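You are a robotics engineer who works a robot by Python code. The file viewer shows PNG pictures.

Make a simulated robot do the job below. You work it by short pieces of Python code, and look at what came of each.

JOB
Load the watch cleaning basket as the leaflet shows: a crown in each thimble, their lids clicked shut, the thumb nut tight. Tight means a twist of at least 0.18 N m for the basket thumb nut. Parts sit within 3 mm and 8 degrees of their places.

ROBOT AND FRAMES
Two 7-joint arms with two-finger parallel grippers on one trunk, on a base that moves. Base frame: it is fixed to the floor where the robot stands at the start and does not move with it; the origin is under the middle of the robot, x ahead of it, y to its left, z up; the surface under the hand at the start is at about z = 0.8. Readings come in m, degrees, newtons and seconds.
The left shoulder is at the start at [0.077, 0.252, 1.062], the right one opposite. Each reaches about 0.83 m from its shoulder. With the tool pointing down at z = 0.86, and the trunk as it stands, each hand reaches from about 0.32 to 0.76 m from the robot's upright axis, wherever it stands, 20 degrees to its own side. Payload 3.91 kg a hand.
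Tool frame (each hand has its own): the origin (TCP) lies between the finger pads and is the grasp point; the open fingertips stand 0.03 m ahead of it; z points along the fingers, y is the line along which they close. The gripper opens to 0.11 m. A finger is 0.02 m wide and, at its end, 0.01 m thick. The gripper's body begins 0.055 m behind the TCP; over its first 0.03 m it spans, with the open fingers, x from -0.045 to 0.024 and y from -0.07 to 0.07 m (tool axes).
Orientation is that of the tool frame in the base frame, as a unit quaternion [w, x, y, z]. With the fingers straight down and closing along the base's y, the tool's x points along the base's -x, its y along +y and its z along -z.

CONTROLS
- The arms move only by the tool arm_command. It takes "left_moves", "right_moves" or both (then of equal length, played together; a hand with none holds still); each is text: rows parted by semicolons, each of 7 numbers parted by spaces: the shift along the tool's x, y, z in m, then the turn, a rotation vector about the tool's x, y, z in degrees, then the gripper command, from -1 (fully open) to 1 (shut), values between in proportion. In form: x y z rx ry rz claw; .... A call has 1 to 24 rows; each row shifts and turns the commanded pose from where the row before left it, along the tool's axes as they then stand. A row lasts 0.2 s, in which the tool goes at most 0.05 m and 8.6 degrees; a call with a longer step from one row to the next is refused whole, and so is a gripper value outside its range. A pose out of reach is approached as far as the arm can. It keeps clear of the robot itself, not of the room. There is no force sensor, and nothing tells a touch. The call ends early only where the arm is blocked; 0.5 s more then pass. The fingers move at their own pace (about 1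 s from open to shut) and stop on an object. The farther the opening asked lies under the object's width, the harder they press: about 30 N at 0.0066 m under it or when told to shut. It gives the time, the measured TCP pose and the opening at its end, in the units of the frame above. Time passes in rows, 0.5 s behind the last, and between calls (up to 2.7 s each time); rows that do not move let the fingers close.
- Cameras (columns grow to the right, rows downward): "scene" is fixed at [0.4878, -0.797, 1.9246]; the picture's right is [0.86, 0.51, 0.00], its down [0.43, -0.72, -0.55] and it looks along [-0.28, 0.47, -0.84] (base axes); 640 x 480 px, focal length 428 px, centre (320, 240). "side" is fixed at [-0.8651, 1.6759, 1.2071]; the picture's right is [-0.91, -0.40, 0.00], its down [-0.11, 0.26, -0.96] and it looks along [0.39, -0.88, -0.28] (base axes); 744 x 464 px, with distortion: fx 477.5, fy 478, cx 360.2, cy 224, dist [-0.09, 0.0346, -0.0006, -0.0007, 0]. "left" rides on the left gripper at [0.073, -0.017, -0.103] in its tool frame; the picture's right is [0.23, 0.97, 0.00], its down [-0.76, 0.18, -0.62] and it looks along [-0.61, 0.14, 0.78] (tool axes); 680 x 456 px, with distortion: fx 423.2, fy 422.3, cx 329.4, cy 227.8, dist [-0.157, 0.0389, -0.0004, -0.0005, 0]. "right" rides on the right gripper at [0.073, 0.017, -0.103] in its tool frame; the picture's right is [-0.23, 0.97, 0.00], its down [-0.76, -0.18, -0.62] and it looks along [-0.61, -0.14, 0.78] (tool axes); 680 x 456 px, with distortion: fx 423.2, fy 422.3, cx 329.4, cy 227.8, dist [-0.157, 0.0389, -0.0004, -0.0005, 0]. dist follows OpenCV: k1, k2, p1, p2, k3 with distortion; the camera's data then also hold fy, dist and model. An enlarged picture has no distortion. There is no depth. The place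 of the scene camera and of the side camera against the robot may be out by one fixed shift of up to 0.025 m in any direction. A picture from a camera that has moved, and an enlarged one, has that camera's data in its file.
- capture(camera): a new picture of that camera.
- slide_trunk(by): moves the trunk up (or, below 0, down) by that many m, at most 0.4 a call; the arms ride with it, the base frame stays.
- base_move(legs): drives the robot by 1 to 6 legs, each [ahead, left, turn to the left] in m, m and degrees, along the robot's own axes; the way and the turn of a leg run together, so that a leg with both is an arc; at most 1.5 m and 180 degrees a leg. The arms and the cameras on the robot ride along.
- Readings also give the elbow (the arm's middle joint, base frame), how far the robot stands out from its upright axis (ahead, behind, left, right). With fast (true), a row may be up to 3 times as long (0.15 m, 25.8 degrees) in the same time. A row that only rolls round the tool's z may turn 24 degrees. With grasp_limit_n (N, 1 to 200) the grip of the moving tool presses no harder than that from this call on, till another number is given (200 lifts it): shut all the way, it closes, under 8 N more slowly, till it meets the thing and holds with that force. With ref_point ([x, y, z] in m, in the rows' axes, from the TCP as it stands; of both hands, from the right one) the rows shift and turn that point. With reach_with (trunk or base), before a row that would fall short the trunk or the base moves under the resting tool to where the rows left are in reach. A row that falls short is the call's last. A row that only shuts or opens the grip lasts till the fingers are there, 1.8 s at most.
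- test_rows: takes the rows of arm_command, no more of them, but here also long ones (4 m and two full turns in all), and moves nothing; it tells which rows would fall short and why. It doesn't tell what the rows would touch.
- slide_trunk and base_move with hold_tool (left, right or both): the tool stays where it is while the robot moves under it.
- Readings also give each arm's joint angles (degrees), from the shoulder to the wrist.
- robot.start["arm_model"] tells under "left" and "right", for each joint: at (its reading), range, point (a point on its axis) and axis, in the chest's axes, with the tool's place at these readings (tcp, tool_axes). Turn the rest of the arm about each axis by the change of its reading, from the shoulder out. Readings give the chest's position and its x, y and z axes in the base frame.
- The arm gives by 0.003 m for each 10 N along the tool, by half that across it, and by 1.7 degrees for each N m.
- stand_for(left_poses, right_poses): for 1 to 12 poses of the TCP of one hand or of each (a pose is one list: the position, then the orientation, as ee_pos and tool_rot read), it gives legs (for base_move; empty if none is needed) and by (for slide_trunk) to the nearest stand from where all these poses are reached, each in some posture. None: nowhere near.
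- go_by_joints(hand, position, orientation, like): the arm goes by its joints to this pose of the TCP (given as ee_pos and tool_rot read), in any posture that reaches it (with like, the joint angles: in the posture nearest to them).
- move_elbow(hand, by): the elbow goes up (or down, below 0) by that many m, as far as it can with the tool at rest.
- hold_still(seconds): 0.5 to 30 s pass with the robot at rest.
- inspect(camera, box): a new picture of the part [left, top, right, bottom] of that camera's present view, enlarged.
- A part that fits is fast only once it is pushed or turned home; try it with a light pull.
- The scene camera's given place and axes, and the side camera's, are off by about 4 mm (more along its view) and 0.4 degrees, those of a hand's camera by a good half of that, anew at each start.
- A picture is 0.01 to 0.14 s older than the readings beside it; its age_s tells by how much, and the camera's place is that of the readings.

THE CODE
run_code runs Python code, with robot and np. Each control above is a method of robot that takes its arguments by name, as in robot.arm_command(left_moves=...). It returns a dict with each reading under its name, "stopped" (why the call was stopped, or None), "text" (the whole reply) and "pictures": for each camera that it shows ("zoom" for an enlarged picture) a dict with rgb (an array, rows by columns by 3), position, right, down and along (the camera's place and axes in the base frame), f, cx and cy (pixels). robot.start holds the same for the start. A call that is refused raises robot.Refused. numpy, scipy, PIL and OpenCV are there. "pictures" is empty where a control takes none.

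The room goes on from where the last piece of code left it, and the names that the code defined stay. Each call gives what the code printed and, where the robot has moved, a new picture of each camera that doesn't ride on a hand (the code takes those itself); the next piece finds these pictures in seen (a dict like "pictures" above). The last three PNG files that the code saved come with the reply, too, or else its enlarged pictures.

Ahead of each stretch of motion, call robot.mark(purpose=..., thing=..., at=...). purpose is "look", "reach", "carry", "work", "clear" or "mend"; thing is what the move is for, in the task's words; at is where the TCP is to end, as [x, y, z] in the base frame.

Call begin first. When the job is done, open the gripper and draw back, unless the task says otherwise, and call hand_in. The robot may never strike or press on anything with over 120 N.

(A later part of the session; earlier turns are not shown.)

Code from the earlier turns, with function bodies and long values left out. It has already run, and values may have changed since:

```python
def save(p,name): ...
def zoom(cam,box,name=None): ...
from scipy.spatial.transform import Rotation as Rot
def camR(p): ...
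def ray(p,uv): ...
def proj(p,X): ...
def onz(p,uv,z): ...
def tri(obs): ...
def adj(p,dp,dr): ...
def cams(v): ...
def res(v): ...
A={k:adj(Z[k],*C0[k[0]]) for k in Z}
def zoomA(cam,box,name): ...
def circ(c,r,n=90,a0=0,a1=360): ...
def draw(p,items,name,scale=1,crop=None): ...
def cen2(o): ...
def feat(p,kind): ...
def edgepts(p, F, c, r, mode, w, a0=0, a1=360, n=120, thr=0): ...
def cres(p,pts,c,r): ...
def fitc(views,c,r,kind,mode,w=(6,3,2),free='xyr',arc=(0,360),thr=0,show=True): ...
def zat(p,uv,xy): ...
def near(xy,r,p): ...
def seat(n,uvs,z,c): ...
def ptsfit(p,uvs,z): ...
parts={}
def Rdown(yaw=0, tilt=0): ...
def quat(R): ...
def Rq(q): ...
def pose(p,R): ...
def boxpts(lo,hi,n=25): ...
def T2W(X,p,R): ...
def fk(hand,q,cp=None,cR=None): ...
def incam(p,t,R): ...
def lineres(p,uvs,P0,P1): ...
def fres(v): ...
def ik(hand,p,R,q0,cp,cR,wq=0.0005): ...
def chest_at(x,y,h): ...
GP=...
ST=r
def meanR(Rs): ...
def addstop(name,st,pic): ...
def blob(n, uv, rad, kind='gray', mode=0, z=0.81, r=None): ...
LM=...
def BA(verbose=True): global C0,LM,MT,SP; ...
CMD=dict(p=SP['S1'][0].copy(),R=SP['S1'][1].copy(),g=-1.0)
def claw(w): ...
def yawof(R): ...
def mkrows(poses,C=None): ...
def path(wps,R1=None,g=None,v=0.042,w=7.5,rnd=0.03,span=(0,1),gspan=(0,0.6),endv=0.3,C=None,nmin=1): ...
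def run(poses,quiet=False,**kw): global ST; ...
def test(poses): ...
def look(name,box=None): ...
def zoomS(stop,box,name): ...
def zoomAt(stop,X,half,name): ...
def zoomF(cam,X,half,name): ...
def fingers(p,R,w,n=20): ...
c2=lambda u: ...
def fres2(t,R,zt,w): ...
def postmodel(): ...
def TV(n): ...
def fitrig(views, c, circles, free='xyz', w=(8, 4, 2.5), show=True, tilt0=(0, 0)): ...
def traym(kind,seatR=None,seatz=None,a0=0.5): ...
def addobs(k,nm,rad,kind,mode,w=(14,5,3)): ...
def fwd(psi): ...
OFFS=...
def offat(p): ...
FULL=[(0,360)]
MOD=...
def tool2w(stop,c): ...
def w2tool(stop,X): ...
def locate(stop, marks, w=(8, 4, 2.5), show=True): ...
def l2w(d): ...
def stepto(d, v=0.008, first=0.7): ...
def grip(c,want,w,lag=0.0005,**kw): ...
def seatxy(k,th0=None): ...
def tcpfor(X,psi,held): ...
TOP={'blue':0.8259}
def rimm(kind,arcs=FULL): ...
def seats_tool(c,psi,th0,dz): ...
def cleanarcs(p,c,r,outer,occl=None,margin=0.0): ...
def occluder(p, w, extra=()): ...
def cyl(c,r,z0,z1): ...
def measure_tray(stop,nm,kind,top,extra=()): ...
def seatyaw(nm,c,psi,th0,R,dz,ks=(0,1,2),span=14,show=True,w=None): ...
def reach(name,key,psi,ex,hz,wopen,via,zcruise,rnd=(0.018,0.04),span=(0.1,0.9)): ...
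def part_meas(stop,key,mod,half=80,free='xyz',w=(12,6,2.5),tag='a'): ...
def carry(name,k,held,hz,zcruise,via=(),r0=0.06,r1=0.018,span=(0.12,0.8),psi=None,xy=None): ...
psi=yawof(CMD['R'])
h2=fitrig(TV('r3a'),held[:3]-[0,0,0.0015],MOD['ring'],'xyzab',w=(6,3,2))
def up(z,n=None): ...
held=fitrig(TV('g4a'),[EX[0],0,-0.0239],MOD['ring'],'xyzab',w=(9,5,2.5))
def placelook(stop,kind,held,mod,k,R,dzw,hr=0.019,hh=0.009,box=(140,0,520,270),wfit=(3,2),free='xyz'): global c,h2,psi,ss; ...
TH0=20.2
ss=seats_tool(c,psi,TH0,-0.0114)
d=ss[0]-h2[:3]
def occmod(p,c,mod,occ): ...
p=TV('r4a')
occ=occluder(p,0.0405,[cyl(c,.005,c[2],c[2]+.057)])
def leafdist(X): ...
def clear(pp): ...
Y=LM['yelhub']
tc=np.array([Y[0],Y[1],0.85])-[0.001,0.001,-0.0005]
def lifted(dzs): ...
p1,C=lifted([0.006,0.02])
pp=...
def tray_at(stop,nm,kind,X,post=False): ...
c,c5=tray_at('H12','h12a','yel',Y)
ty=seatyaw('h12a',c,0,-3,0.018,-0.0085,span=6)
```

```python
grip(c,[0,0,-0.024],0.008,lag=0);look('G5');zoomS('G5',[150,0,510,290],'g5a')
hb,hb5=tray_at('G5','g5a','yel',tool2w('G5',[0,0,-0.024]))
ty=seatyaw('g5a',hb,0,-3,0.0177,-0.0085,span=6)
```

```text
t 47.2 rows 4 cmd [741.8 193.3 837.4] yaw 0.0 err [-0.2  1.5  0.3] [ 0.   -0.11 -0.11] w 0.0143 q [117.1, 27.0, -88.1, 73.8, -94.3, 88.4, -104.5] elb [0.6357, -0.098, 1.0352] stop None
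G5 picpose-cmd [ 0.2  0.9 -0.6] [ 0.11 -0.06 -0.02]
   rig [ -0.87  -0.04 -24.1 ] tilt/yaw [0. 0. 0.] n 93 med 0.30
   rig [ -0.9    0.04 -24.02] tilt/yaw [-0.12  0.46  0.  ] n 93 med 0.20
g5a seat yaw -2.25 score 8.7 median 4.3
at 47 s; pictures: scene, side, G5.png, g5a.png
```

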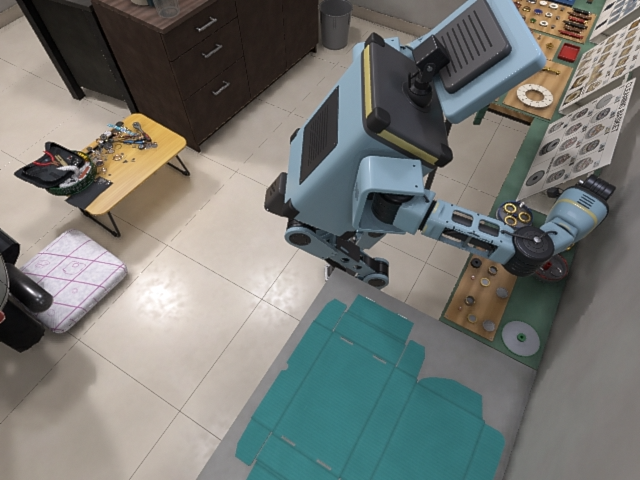

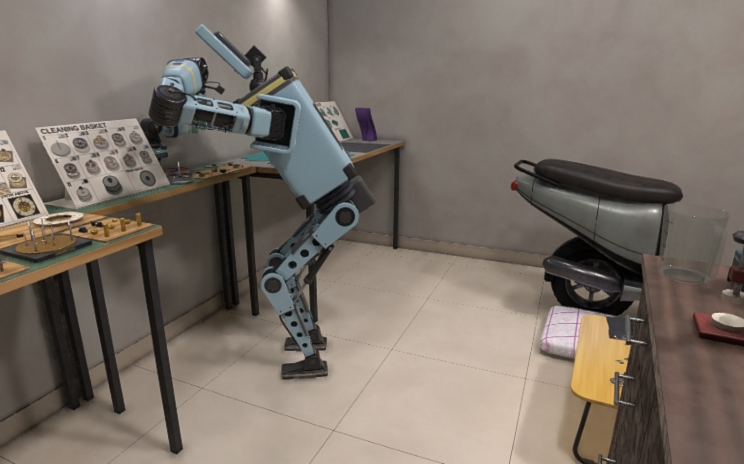

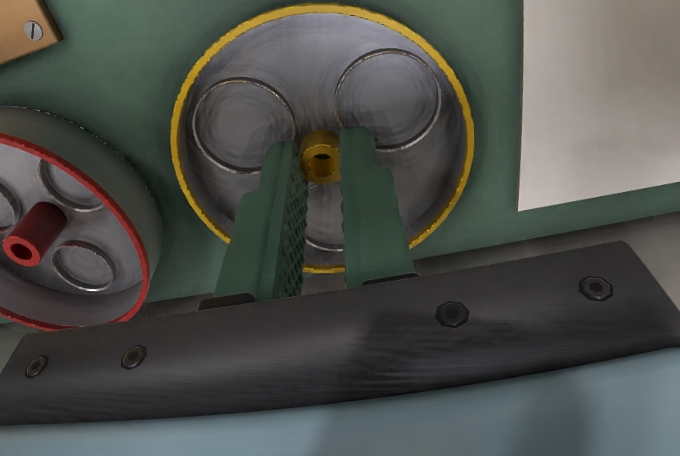

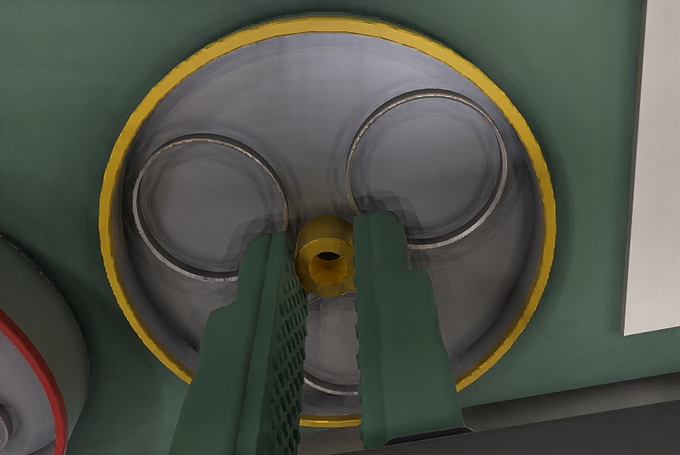

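```python
POSTXY=np.array([0.6070,0.1958,0]);PTZ=0.8823
psi=TH0-ty;tg=tcpfor(POSTXY,psi,hb)+[0,0,PTZ+0.0361+0.0055];OFFPOST=np.array([0.0015,0.0022,-0.001]);tc=tg-OFFPOST
robot.mark(purpose='carry',thing='yellow tray',at=[tg[0],tg[1],0.862])
p1,C=lifted([0.006])
pp=p1+path([[0.738,0.183,0.938],[0.66,0.183,0.938],tc+[0,0,0.012],tc],Rdown(psi),rnd=[0.04,0.02,0.012],span=(0.35,0.9),v=0.035,C=C)
print(clear(pp));run(pp);look('H13');zoomS('H13',[150,0,510,290],'h13a')
hb,hb5=tray_at('H13','h13a','yel',tool2w('H13',hb[:3]))
def fixedfit(tag,X,kind,thr=25):
    zoomF('scene',X,28,'s'+tag);zoomF('side',X-[0,0,0.012],24,'d'+tag)
    v=fitc([A['d'+tag]],X-[0,0,0.0012],0.0509,kind,'r',w=(14,6,4),free='xz',thr=thr,show=False)
    v=fitc([A['s'+tag],A['d'+tag]],v[:3],0.0509,kind,'r',w=(12,6,4),free='xyz',thr=thr);return v
v=fixedfit('h13',tool2w('H13',hb[:3]),'yel')
draw(A['sh13'],[circ(v,v[3])],'a',2);draw(A['dh13'],[circ(v,v[3])]+postmodel(),'b',2);
```

```text
[17, 21, 21, 17, 19, 18, 37, 52, 62, 60]
t 49.7 rows 10 cmd [606.3 194.  924.9] yaw 22.5 err [ 0.6 -0.9  0.4] [ 0.25 -0.07 -0.19] w 0.0143 q [124.3, 29.8, -83.9, 102.5, -86.6, 96.3, -100.7] elb [0.6383, -0.1115, 1.0788] stop None
H13 picpose-cmd [-1.1  0.3 -0.4] [ 0.26  0.03 -0.11]
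   rig [ -0.63  -0.07 -24.85] tilt/yaw [0. 0. 0.] n 106 med 0.36
   rig [ -0.59   0.01 -24.96] tilt/yaw [-0.34 -0.15  0.  ] n 106 med 0.22
   fit [606.28 192.5  898.83  50.9 ] n 151 med 0.46
at 50 s; pictures: scene, side, dh13.png, a.png, b.png
```

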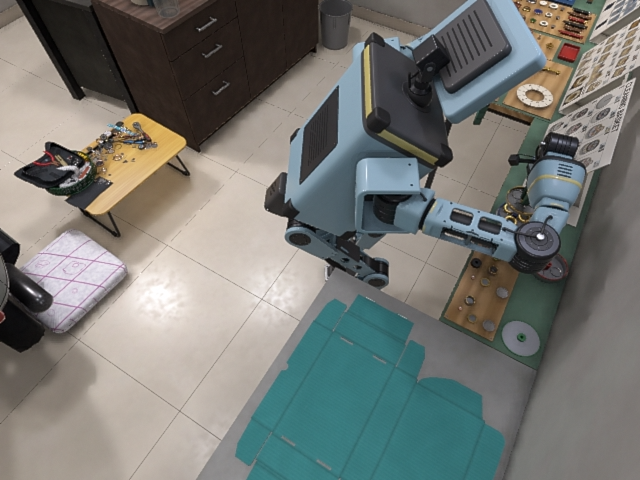

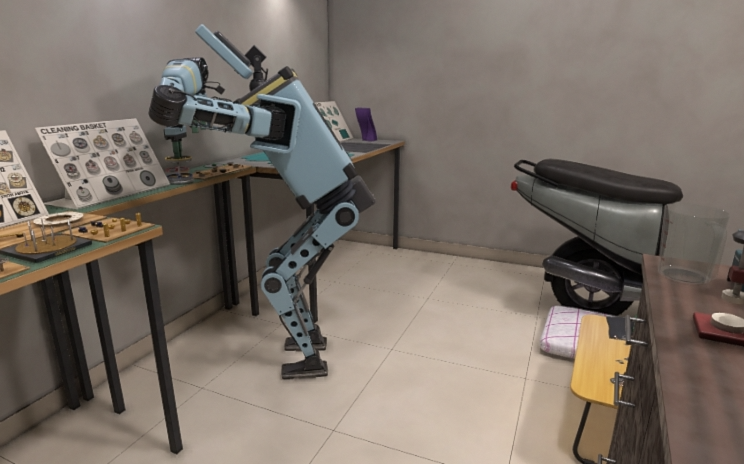

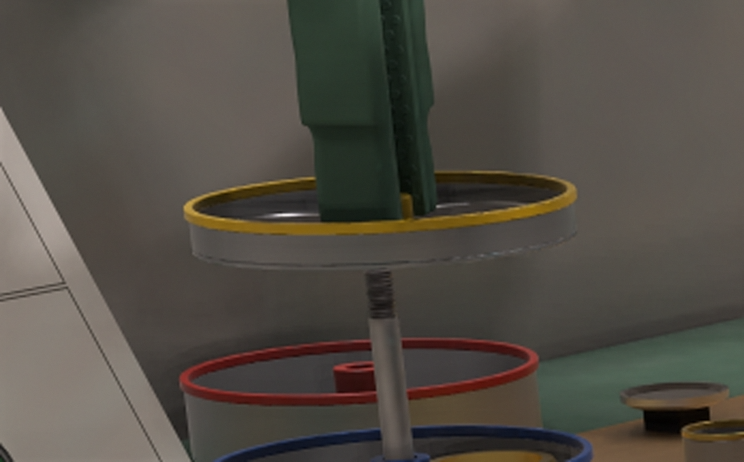

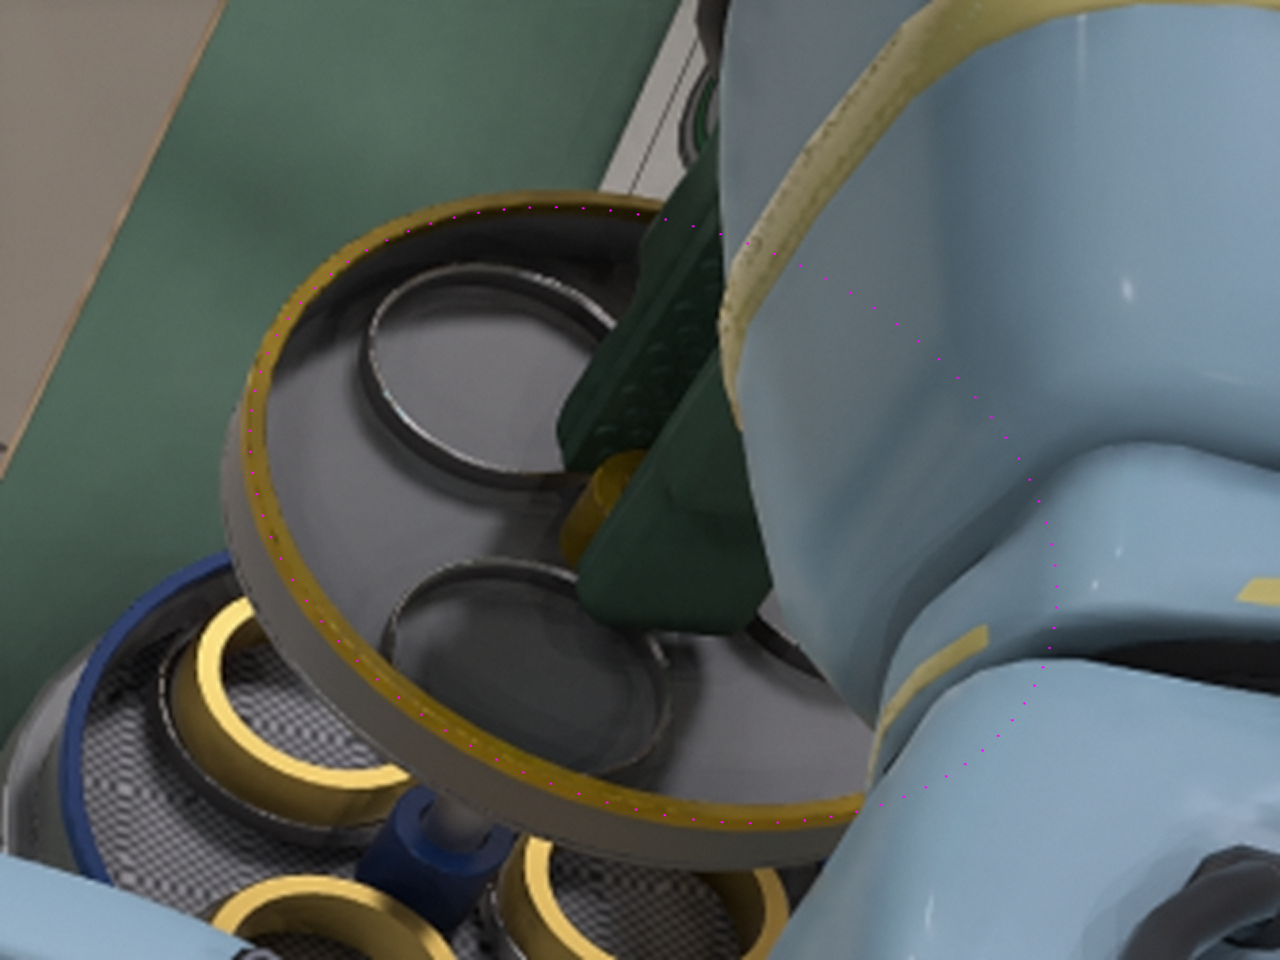

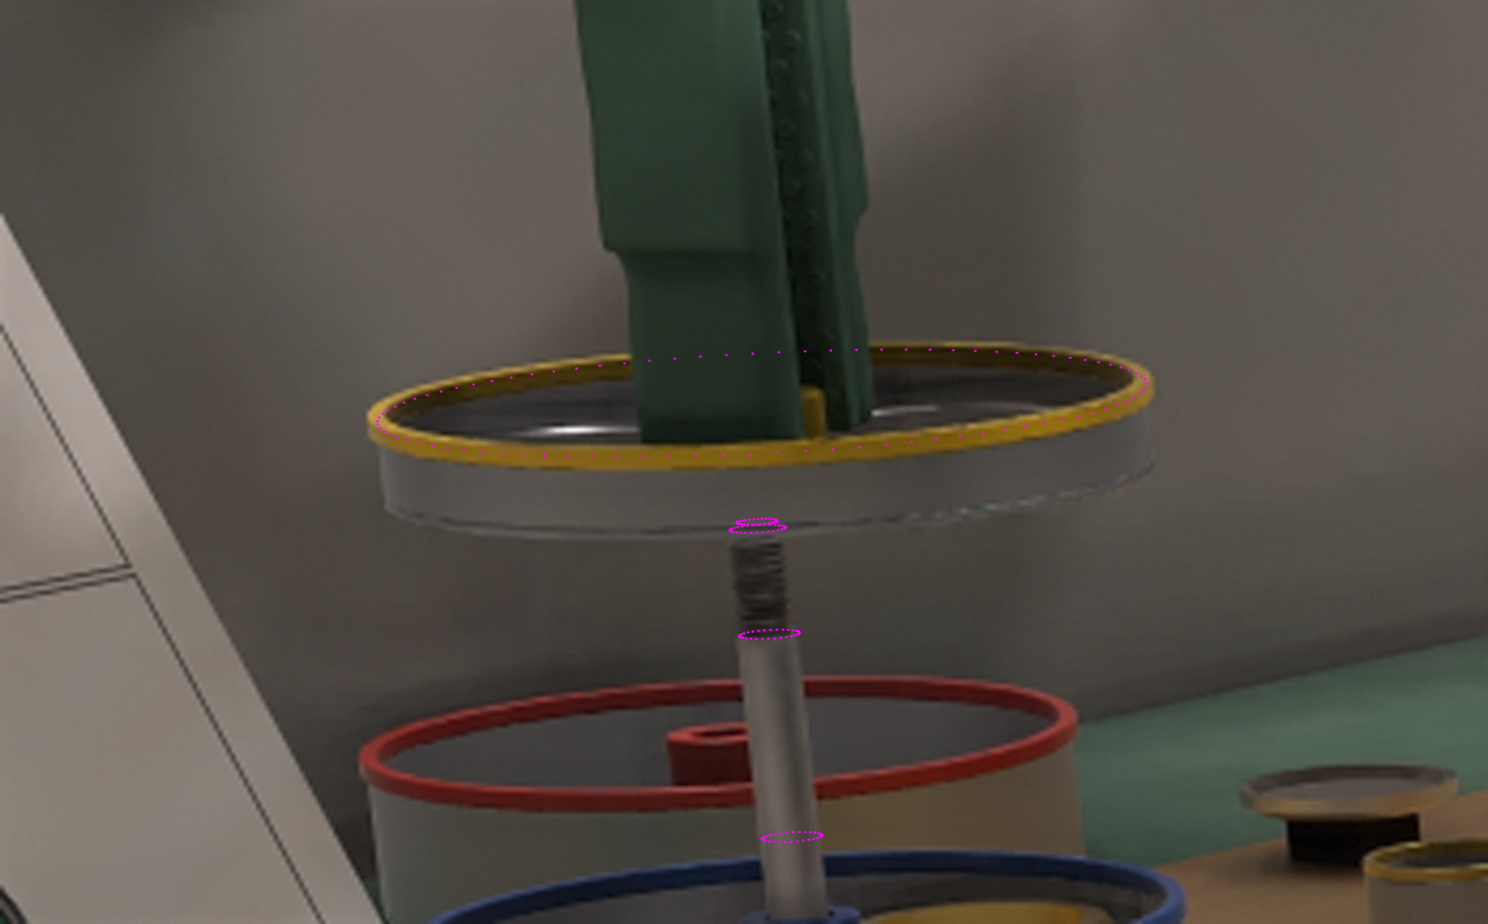

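```python
def lower_tray(stop,kind,top,heldc,hh):
    nm=stop.lower()+'c';zoomS(stop,[180,0,470,110],nm);p=TV(nm);c=w2tool(stop,POSTXY+[0,0,top])
    occ=occluder(p,ST['right_width'],[cyl(heldc,.0523,heldc[2]-hh,heldc[2])])
    c=fitrig(p,c,[(0,0,-.0005,.0507,kind,'r',cleanarcs(p,c,.0507,True,occ,9),8)],'xy',w=(18,9),show=False)
    m=[(0,0,-0.0002,0.05197,kind,-1,cleanarcs(p,c,.052,True,occ,0.03),3)]
    ai=cleanarcs(p,c,.0495,False,occ,0.03)
    if ai: m+=[(0,0,-0.0002,0.0495,kind,1,ai,3)]
    return p,c,m
zoomF('scene',POSTXY+[0,0,0.826],28,'sb');zoomF('side',POSTXY+[0,0,0.83],24,'db')
vb=fitc([A['sb'],A['db']],[0.607,0.1952,0.8248],0.0509,'blue','r',w=(6,4,4),free='xyz',thr=12)
p,c,m=lower_tray('H13','blue',TOP['blue'],hb,0.012)
c[2]=hb[2]-(v[2]-vb[2]);c=fitrig(p,c[:3],m,'xy',w=(6,3))
Rt=SP['H13'][1];print('tilt',np.degrees(Rot.from_matrix(Rt@CMD['R'].T).as_rotvec()))
print('by hand cam, world',(tool2w('H13',c)-tool2w('H13',hb))*1000,' by fixed cams',(vb[:3]-v[:3])*1000)
draw(p,[circ(c,.05197,200),circ(c,.0495,200)],'a',2);
```

```text
fit [607.2  195.74 825.07  50.9 ] n 142 med 0.47
   rig [  1.31   1.33 -98.6 ] tilt/yaw [0. 0. 0.] n 38 med 0.25
tilt [ 0.2534 -0.0205 -0.1488]
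by hand cam, world [  1.2842   2.3614 -73.7424]  by fixed cams [  0.9184   3.2402 -73.7526]
at 50 s; pictures: db.png, h13c.png, a.png
```

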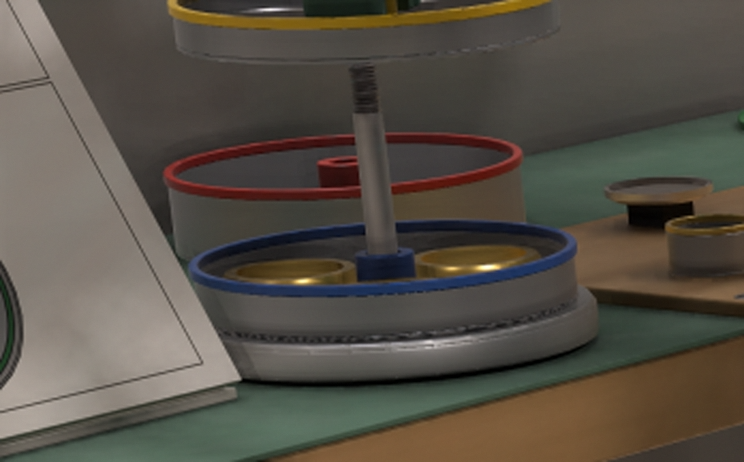

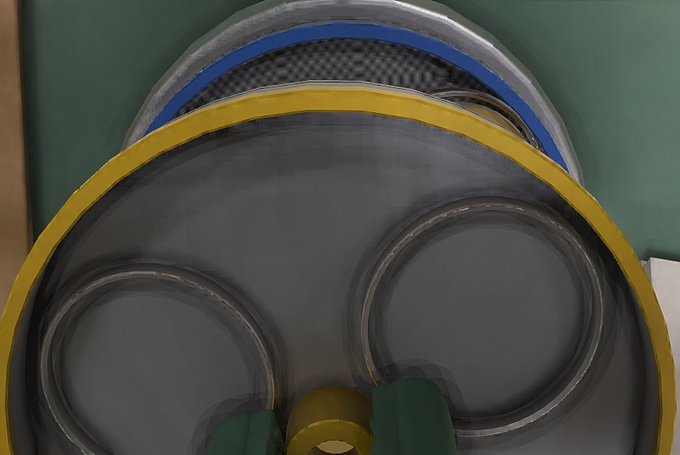

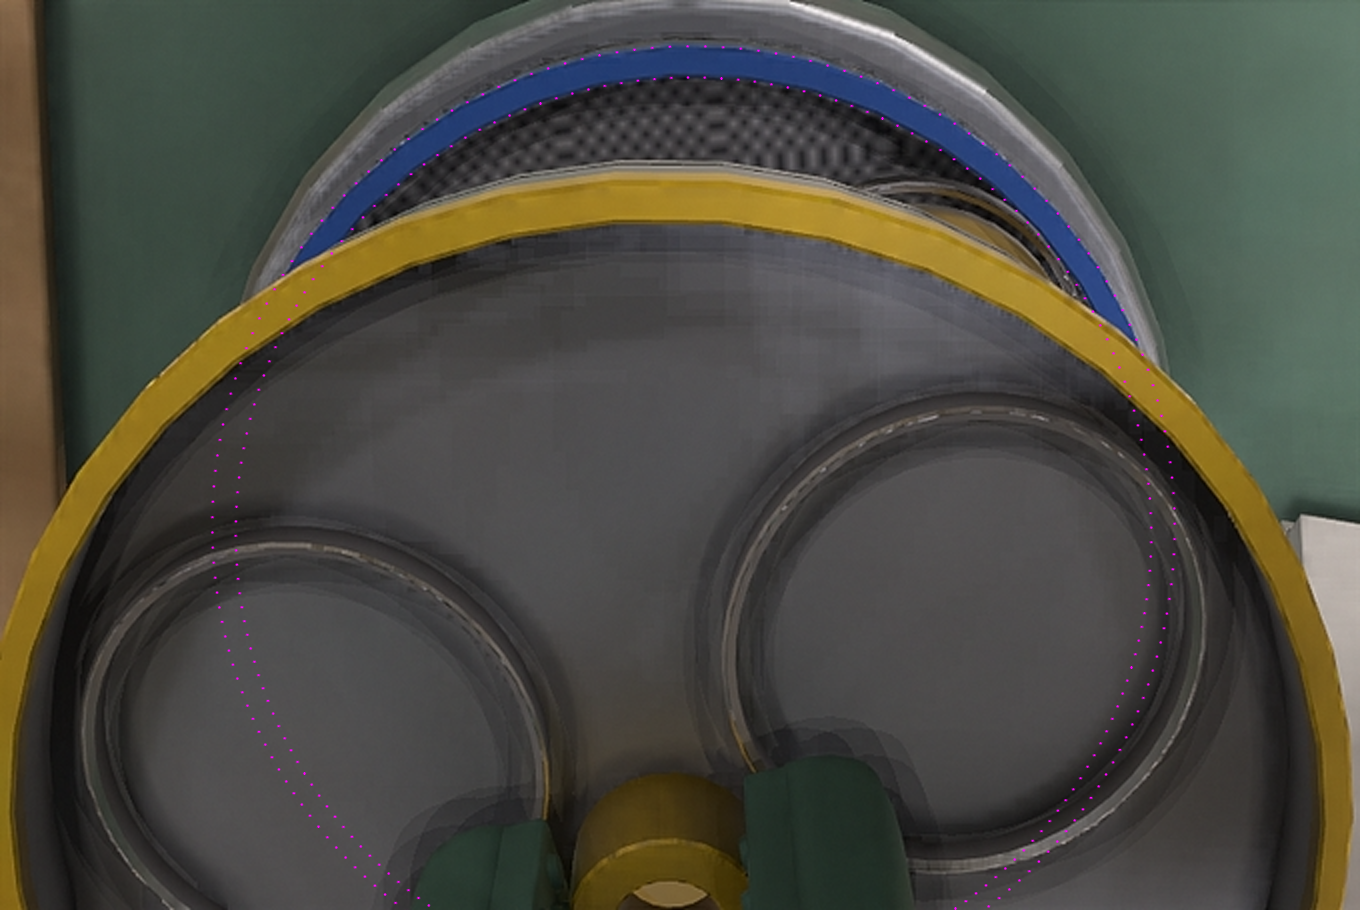

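```python
def enter(dxy,steps):
    t1=CMD['p']+[dxy[0],dxy[1],0];run([(t1+[0,0,-s/1000],CMD['R'],CMD['g']) for s in steps])
enter([0.0011,0.0028],(1.5,3.5,6.5,10))
look('H14');zoomS('H14',[150,0,510,290],'h14a');hb2,_=tray_at('H14','h14a','yel',tool2w('H14',hb[:3]))
v2=fixedfit('h14',v[:3]+[0.001,0.003,-0.009],'yel');print('moved',(v2-v)[:3]*1000);zoomS('H14',[260,115,380,195],'h14b');
```

```text
t 51.0 rows 4 cmd [607.4 196.8 914.9] yaw 22.5 err [0.7 0.7 1.5] [-0.16  0.2  -0.19] w 0.0143 q [125.1, 29.3, -85.8, 101.4, -86.3, 95.0, -101.3] elb [0.6387, -0.1078, 1.0784] stop None
H14 picpose-cmd [0.5 0.6 1.5] [-0.06  0.17 -0.01]
   rig [ -0.66  -0.16 -25.04] tilt/yaw [0. 0. 0.] n 106 med 0.41
   rig [ -0.63  -0.03 -24.93] tilt/yaw [-0.44  0.35  0.  ] n 106 med 0.21
   fit [608.71 196.5  889.48  50.9 ] n 143 med 0.66
moved [ 2.4296  4.0027 -9.3457]
at 51 s; pictures: scene, side, sh14.png, dh14.png, h14b.png
```

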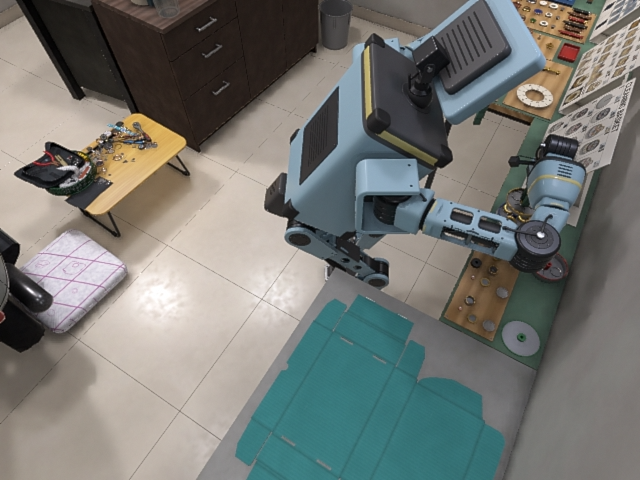

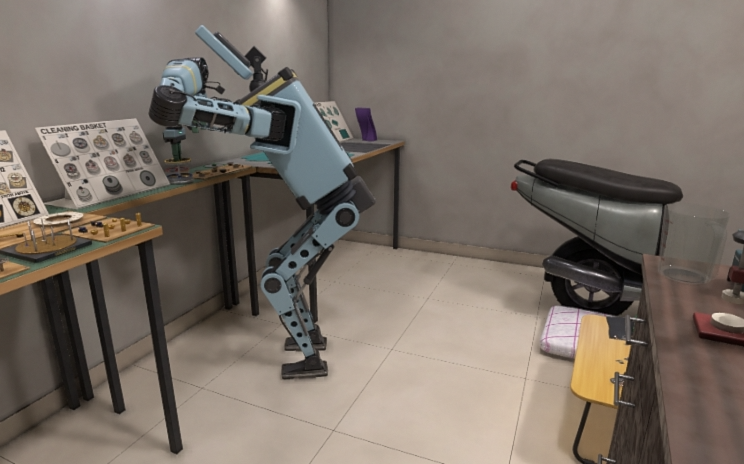

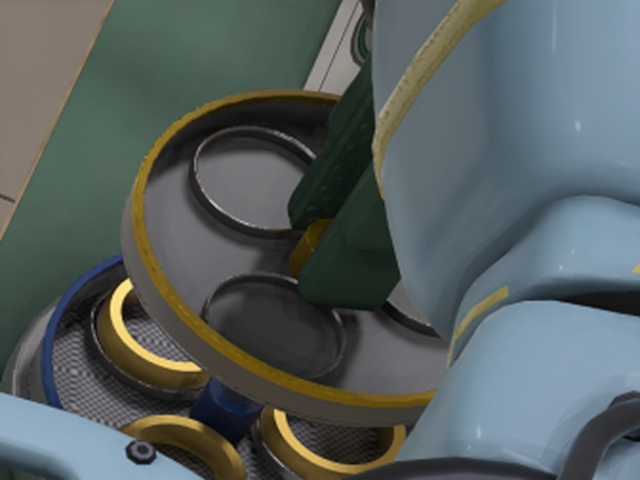

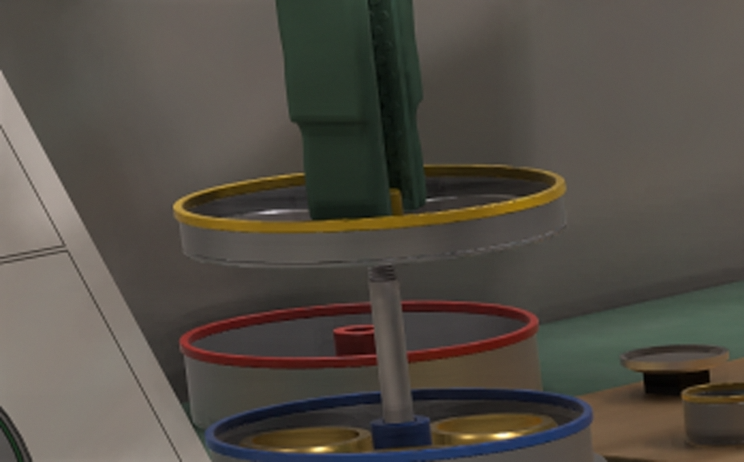

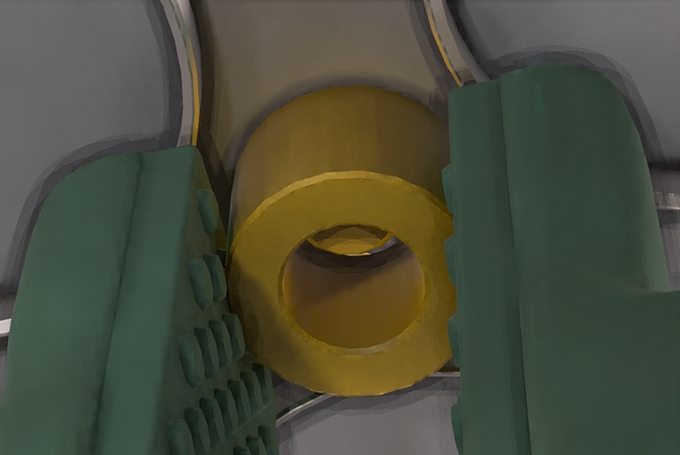

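```python
enter([-0.0009,-0.0006],(3,8,14,23,34,43,49,52))
look('H15');zoomS('H15',[150,0,510,290],'h15a');hb2,_=tray_at('H15','h15a','yel',tool2w('H15',hb[:3]))
zoomF('side',POSTXY+[0,0,0.84],24,'dh15');v3=fitc([A['dh15']],[0.6072,0.1957,0.838],0.0509,'yel','r',w=(10,5,4),free='xz',thr=25);
```

```text
t 52.8 rows 8 cmd [606.5 196.2 862.9] yaw 22.5 err [0.4 0.  1.2] [ 0.   0.  -0.3] w 0.0143 q [120.2, 29.7, -88.5, 102.5, -91.7, 90.8, -100.9] elb [0.6368, -0.1126, 1.0477] stop None
H15 picpose-cmd [-0.3  0.8  1.3] [ 0.09 -0.   -0.08]
   rig [ -0.72  -0.03 -24.55] tilt/yaw [0. 0. 0.] n 106 med 0.43
   rig [ -0.77   0.04 -24.25] tilt/yaw [0.02 0.4  0.  ] n 106 med 0.34
   fit [606.94 195.7  837.83  50.9 ] n 84 med 0.48
at 53 s; pictures: scene, side, H15.png, h15a.png, dh15.png
```

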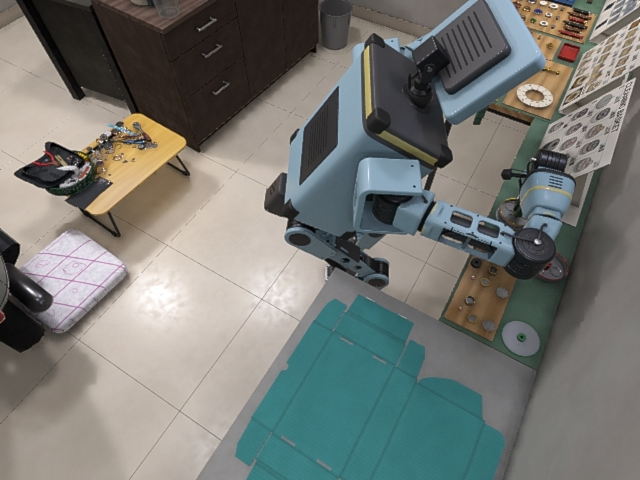

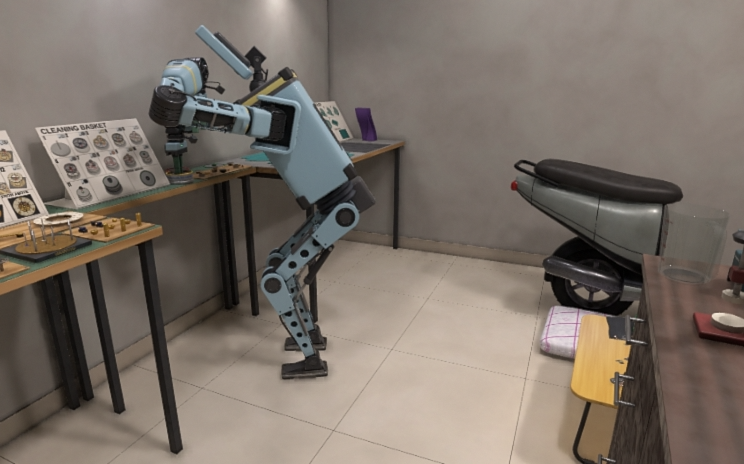

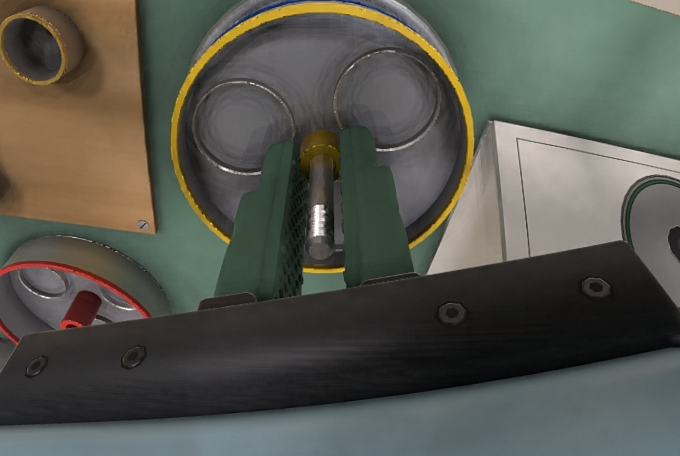

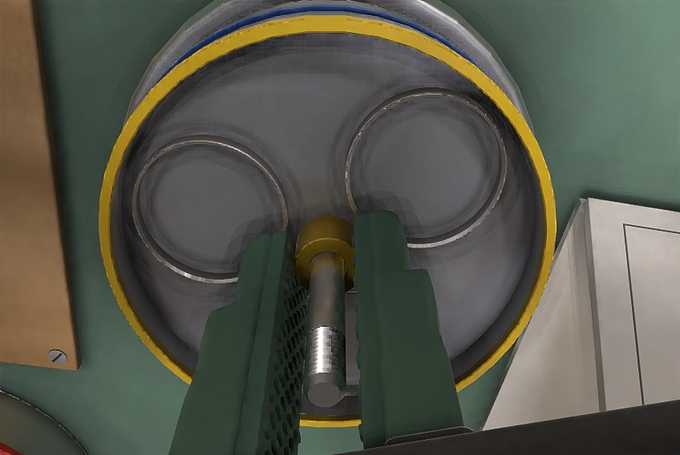

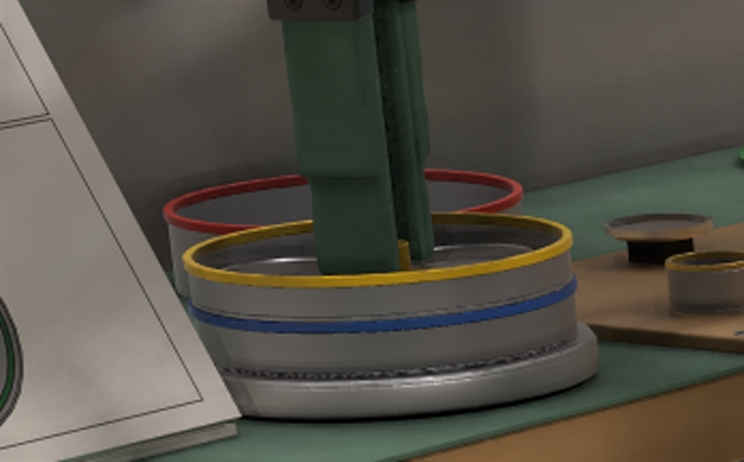

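```python
p0=CMD['p']+[0,0,-0.0009]
run([(p0,CMD['R'],CMD['g']),(p0,CMD['R'],claw(0.028))])
zoomF('side',POSTXY+[0,0,0.84],24,'dh16');v3=fitc([A['dh16']],[0.6072,0.1957,0.8372],0.0509,'yel','r',w=(10,5,4),free='xz',thr=25)
TOP['yel']=0.8381
print('dish2');vd=fitc([A['h10b'],A['k3'],A['s9']],parts['dish2'],0.0145,'gray',0,w=(5,3,2),free='xyzr')
vo=fitc([A['h10b'],A['k3'],A['s9']],vd[:3],0.016,'sat',1,w=(4,3,2),free='xyzr')
EX={0:0.003,1:-0.003,2:0.003}
reach('case back 1','dish1',-38,EX[2],0.853,0.045,[up(0.932)],0.905,rnd=(0.016,0.05),span=(0.2,0.9))
look('H16');zoomAt('H16',parts['dish1'],80,'h16a');
```

```text
t 53.5 rows 2 cmd [606.5 196.2 862. ] yaw 22.5 err [0.3 1.5 1.5] [ 0.02 -0.11 -0.3 ] w 0.0284 q [120.1, 29.6, -88.6, 102.5, -91.9, 90.7, -100.8] elb [0.6389, -0.111, 1.0486] stop None
   fit [606.98 195.7  837.81  50.9 ] n 82 med 0.43
dish2
   fit [657.02 -83.1  815.22  14.57] n 328 med 0.24
   fit [657.11 -83.09 815.1   16.03] n 348 med 0.26
t 56.7 rows 14 cmd [655.1  31.7 853.4] yaw -38.0 err [-0.2  0.4 -2.3] [ 0.18  0.18 -0.07] w 0.0452 q [119.5, 58.2, -89.6, 116.6, -92.1, 88.7, -54.9] elb [0.6075, -0.2709, 1.0526] stop None
H16 picpose-cmd [-0.5  2.1 -2.8] [0.23 0.11 0.  ]
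at 57 s; pictures: scene, side, dh16.png, H16.png, h16a.png
```

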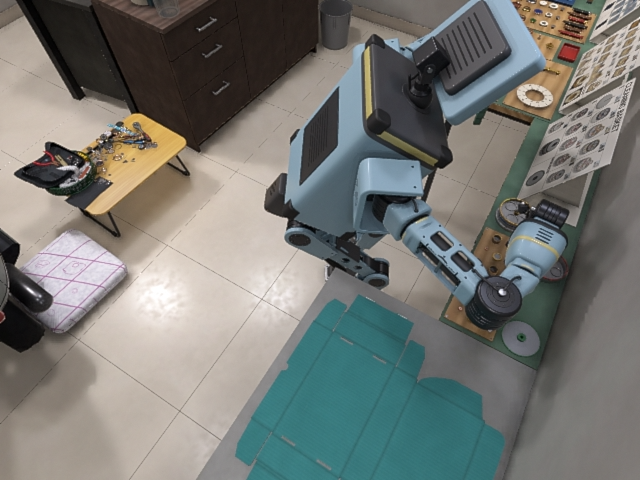

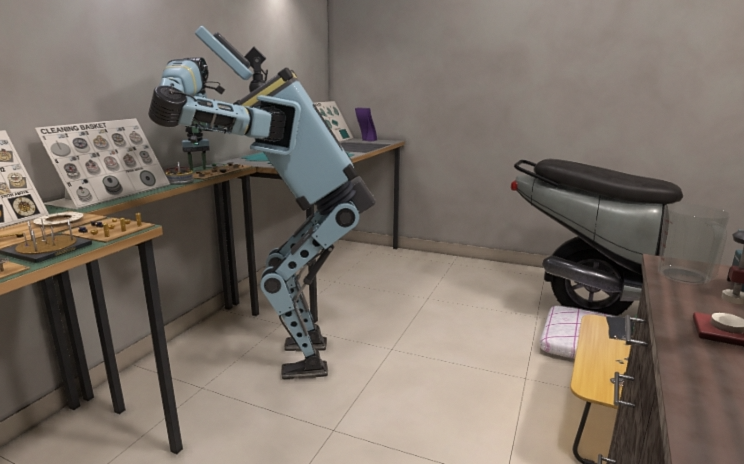

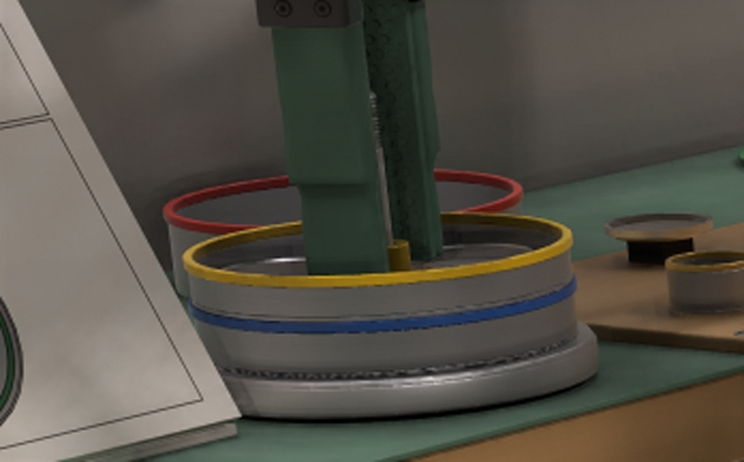

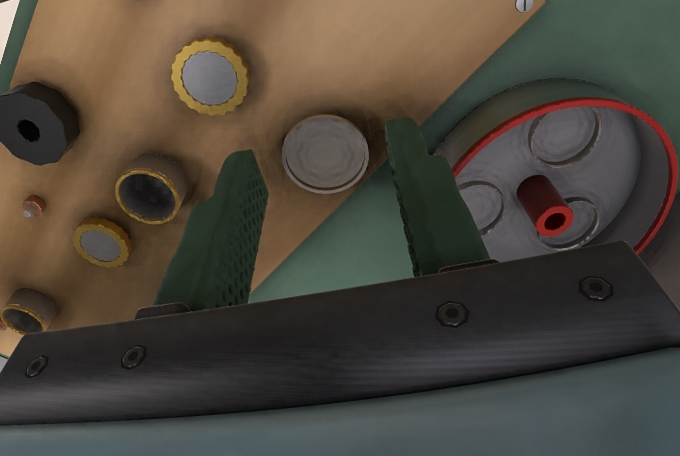

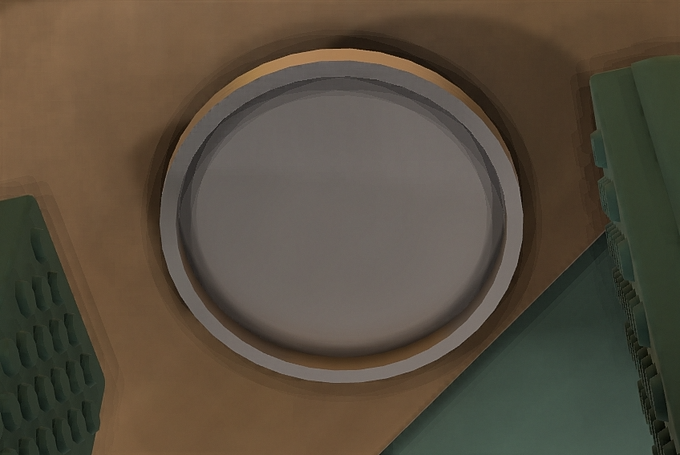

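```python
TOP['yel']=0.8388
for k in ('dish1','dish2','dish3'):
    parts[k]=onz(A['s9' if k!='dish3' else 's3'],{'dish1':(555.5,179),'dish2':(458.5,420),'dish3':(277,268)}[k],0.8151)
MOD['dish']=[(0,0,0,0.01455,'gray',0,FULL),(0,0,0,0.0160,'sat',1,FULL)]
e=w2tool('H16',parts['dish1']);c=fitrig(TV('h16a'),e,MOD['dish'][1:],'xy',w=(14,7));c=fitrig(TV('h16a'),c[:3],MOD['dish'],'xyz',w=(6,3,2));print(e*1000)
zoomAt('H16',LM['redhub'],60,'h16b');locate('H16',[('h16a',parts['dish1'],MOD['dish']),('h16b',LM['redhub'],MOD['hub'])])
draw(TV('h16a'),[circ(c,.016),circ(c,.01455),(circ(c[:3]-[0,0,.0025],.016),(255,0,0))],'a',2)
D=parts['dish1'];p=zoomF('side',D+[0,0,0.005],12,'dd');draw(p,[circ(D,.016,40),(circ(D-[0,0,.0025],.016,40),(255,0,0)),(circ(D-[0,0,.004],.012,40),(0,255,0))]+fingers(*SP['H16'],0.046,8),'b',2);
```

```text
rig [  2.66   0.18 -35.72] tilt/yaw [0. 0. 0.] n 120 med 0.27
   rig [  2.64   0.18 -35.73] tilt/yaw [0. 0. 0.] n 238 med 0.24
[  3.6369  -0.4316 -35.722 ]
H16 pose [654.93  32.22 850.65] -cmd [-0.21  0.47 -2.72] [-0.38 -0.29  0.3 ] -read [ 0.15 -0.78 -0.18] med px [0.21, 0.22, 0.92]
at 57 s; pictures: a.png, dd.png, b.png
```

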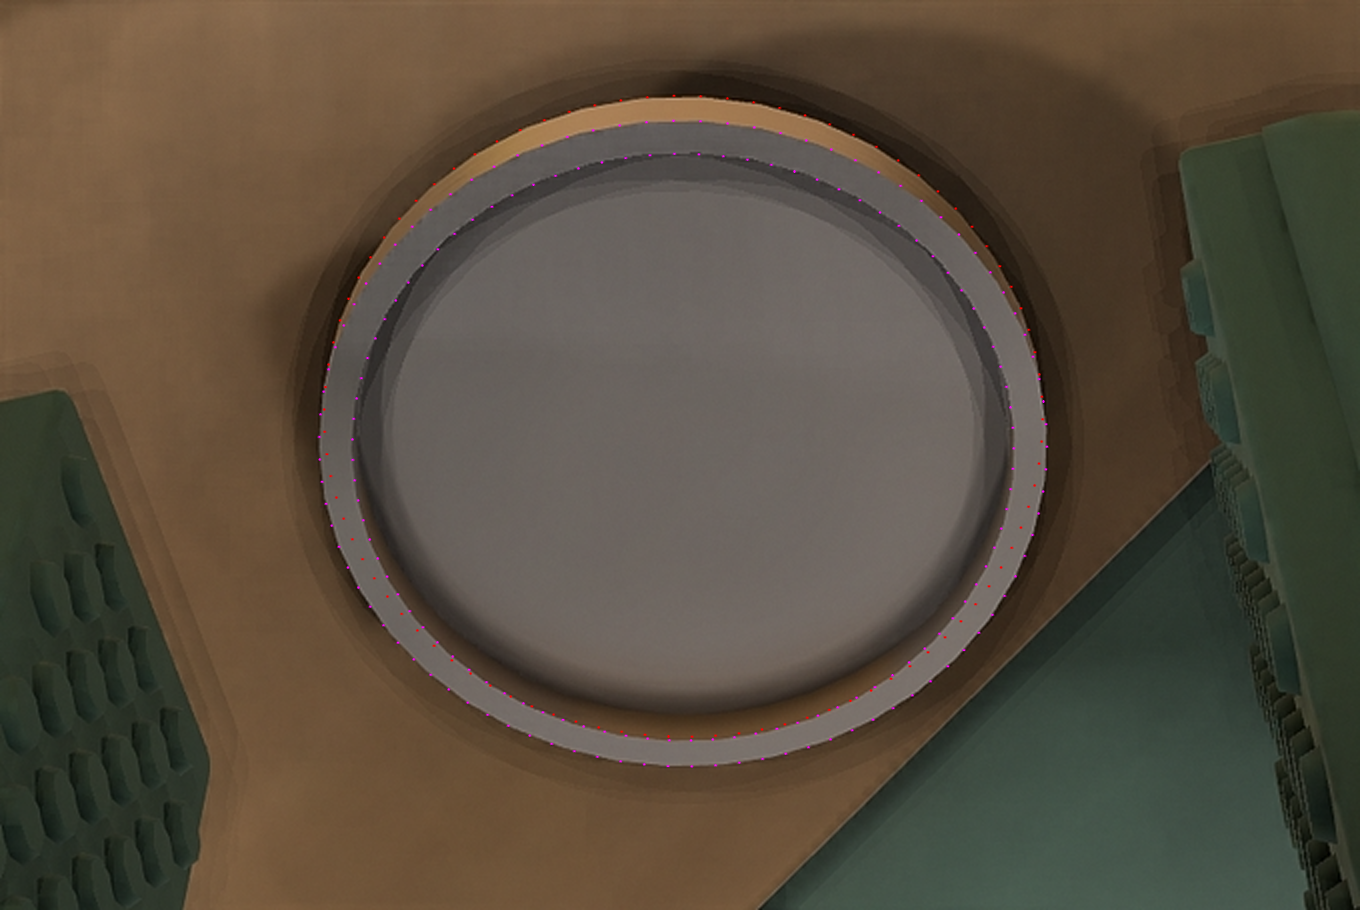

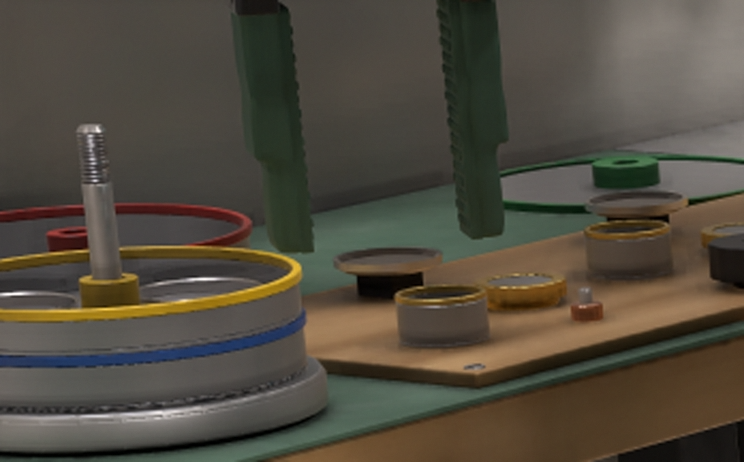

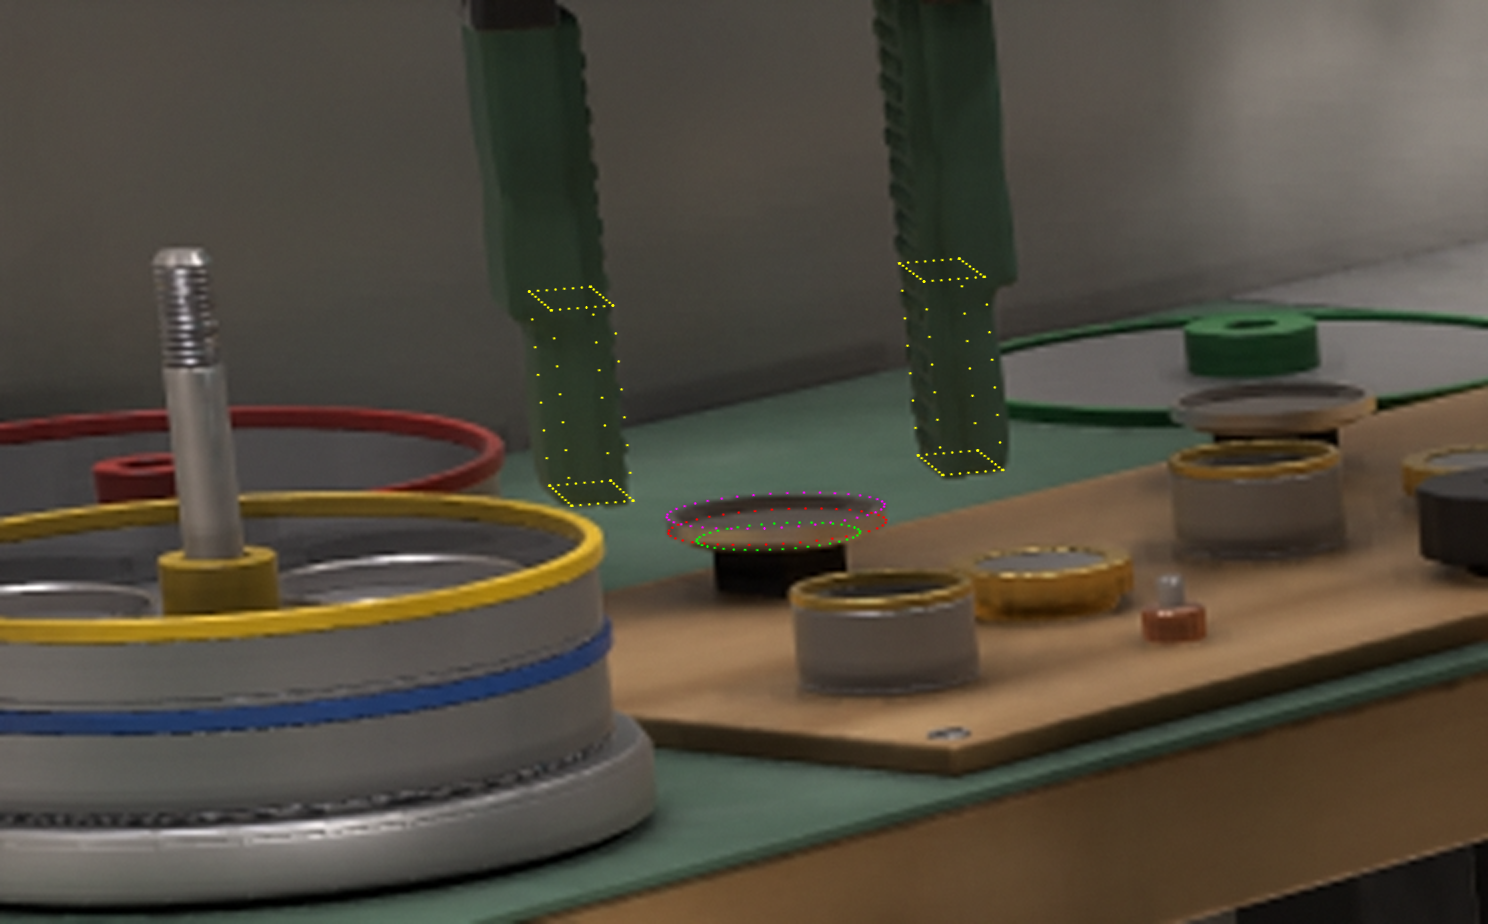

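```python
def grip2(tag,c,want,w,mod,half=85,tol=(0.0008,0.0009),lag=0.0005,**kw):
    d=np.array(c[:3])-want;d[2]-=lag;run(stepto(d))
    look(tag);zoomAt(tag,tool2w(tag,want),half,tag.lower()+'a');p=TV(tag.lower()+'a')
    c=fitrig(p,want,mod[-1:],'xy',w=(16,8),show=False);c=fitrig(p,c[:3],mod,'xyz',w=(8,4,2.5))
    e=c[:3]-want;pp=[]
    if e[2]<-tol[0] or e[2]>tol[1] or abs(e[1])>0.0015 or abs(e[0])>0.002: pp=[(CMD['p']+l2w(e*0.85),CMD['R'],CMD['g'])];print('   adjust',e*1000)
    pp+=[((pp[-1][0] if pp else CMD['p']),CMD['R'],claw(w))];run(pp,**kw)
    tag+='g';look(tag);zoomAt(tag,tool2w(tag,want),half,tag.lower()+'a');p=TV(tag.lower()+'a')
    h=fitrig(p,want,mod[-1:],'xy',w=(16,8),show=False);h=fitrig(p,h[:3],mod,'xyz',w=(8,4,2.5));fitrig(p,h[:3],mod,'xyzab',w=(3,2));return h
OFFS.append((parts['dish1'],np.array([-0.0003,0.0008,-0.0015])))
held=grip2('G6',c,np.array([EX[2],0,-0.0266]),0.028,MOD['dish'])
```

```text
t 57.6 rows 3 cmd [655.   32.1 843.8] yaw -38.0 err [-0.9  1.6 -1.7] [ 0.18  0.18 -0.07] w 0.0452 q [118.4, 58.0, -90.0, 116.5, -93.2, 87.8, -54.8] elb [0.6087, -0.2741, 1.0464] stop None
G6 picpose-cmd [-1.6  0.8 -3.1] [ 0.12  0.24 -0.  ]
   rig [  2.51   0.04 -26.07] tilt/yaw [0. 0. 0.] n 144 med 0.94
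t 58.4 rows 1 cmd [655.   32.1 843.8] yaw -38.0 err [-0.8  1.6 -1.7] [ 0.18  0.18 -0.07] w 0.0305 q [118.4, 58.1, -90.0, 116.5, -93.2, 87.8, -54.8] elb [0.6087, -0.2741, 1.0464] stop None
G6g picpose-cmd [-1.5  0.8 -3.1] [ 0.12  0.23 -0.01]
   rig [  3.69  -0.11 -28.62] tilt/yaw [0. 0. 0.] n 133 med 0.45
   rig [  3.51  -0.05 -28.31] tilt/yaw [0.24 0.4  0.  ] n 133 med 0.48
at 58 s; pictures: scene, side, g6a.png, G6g.png, g6ga.png
```

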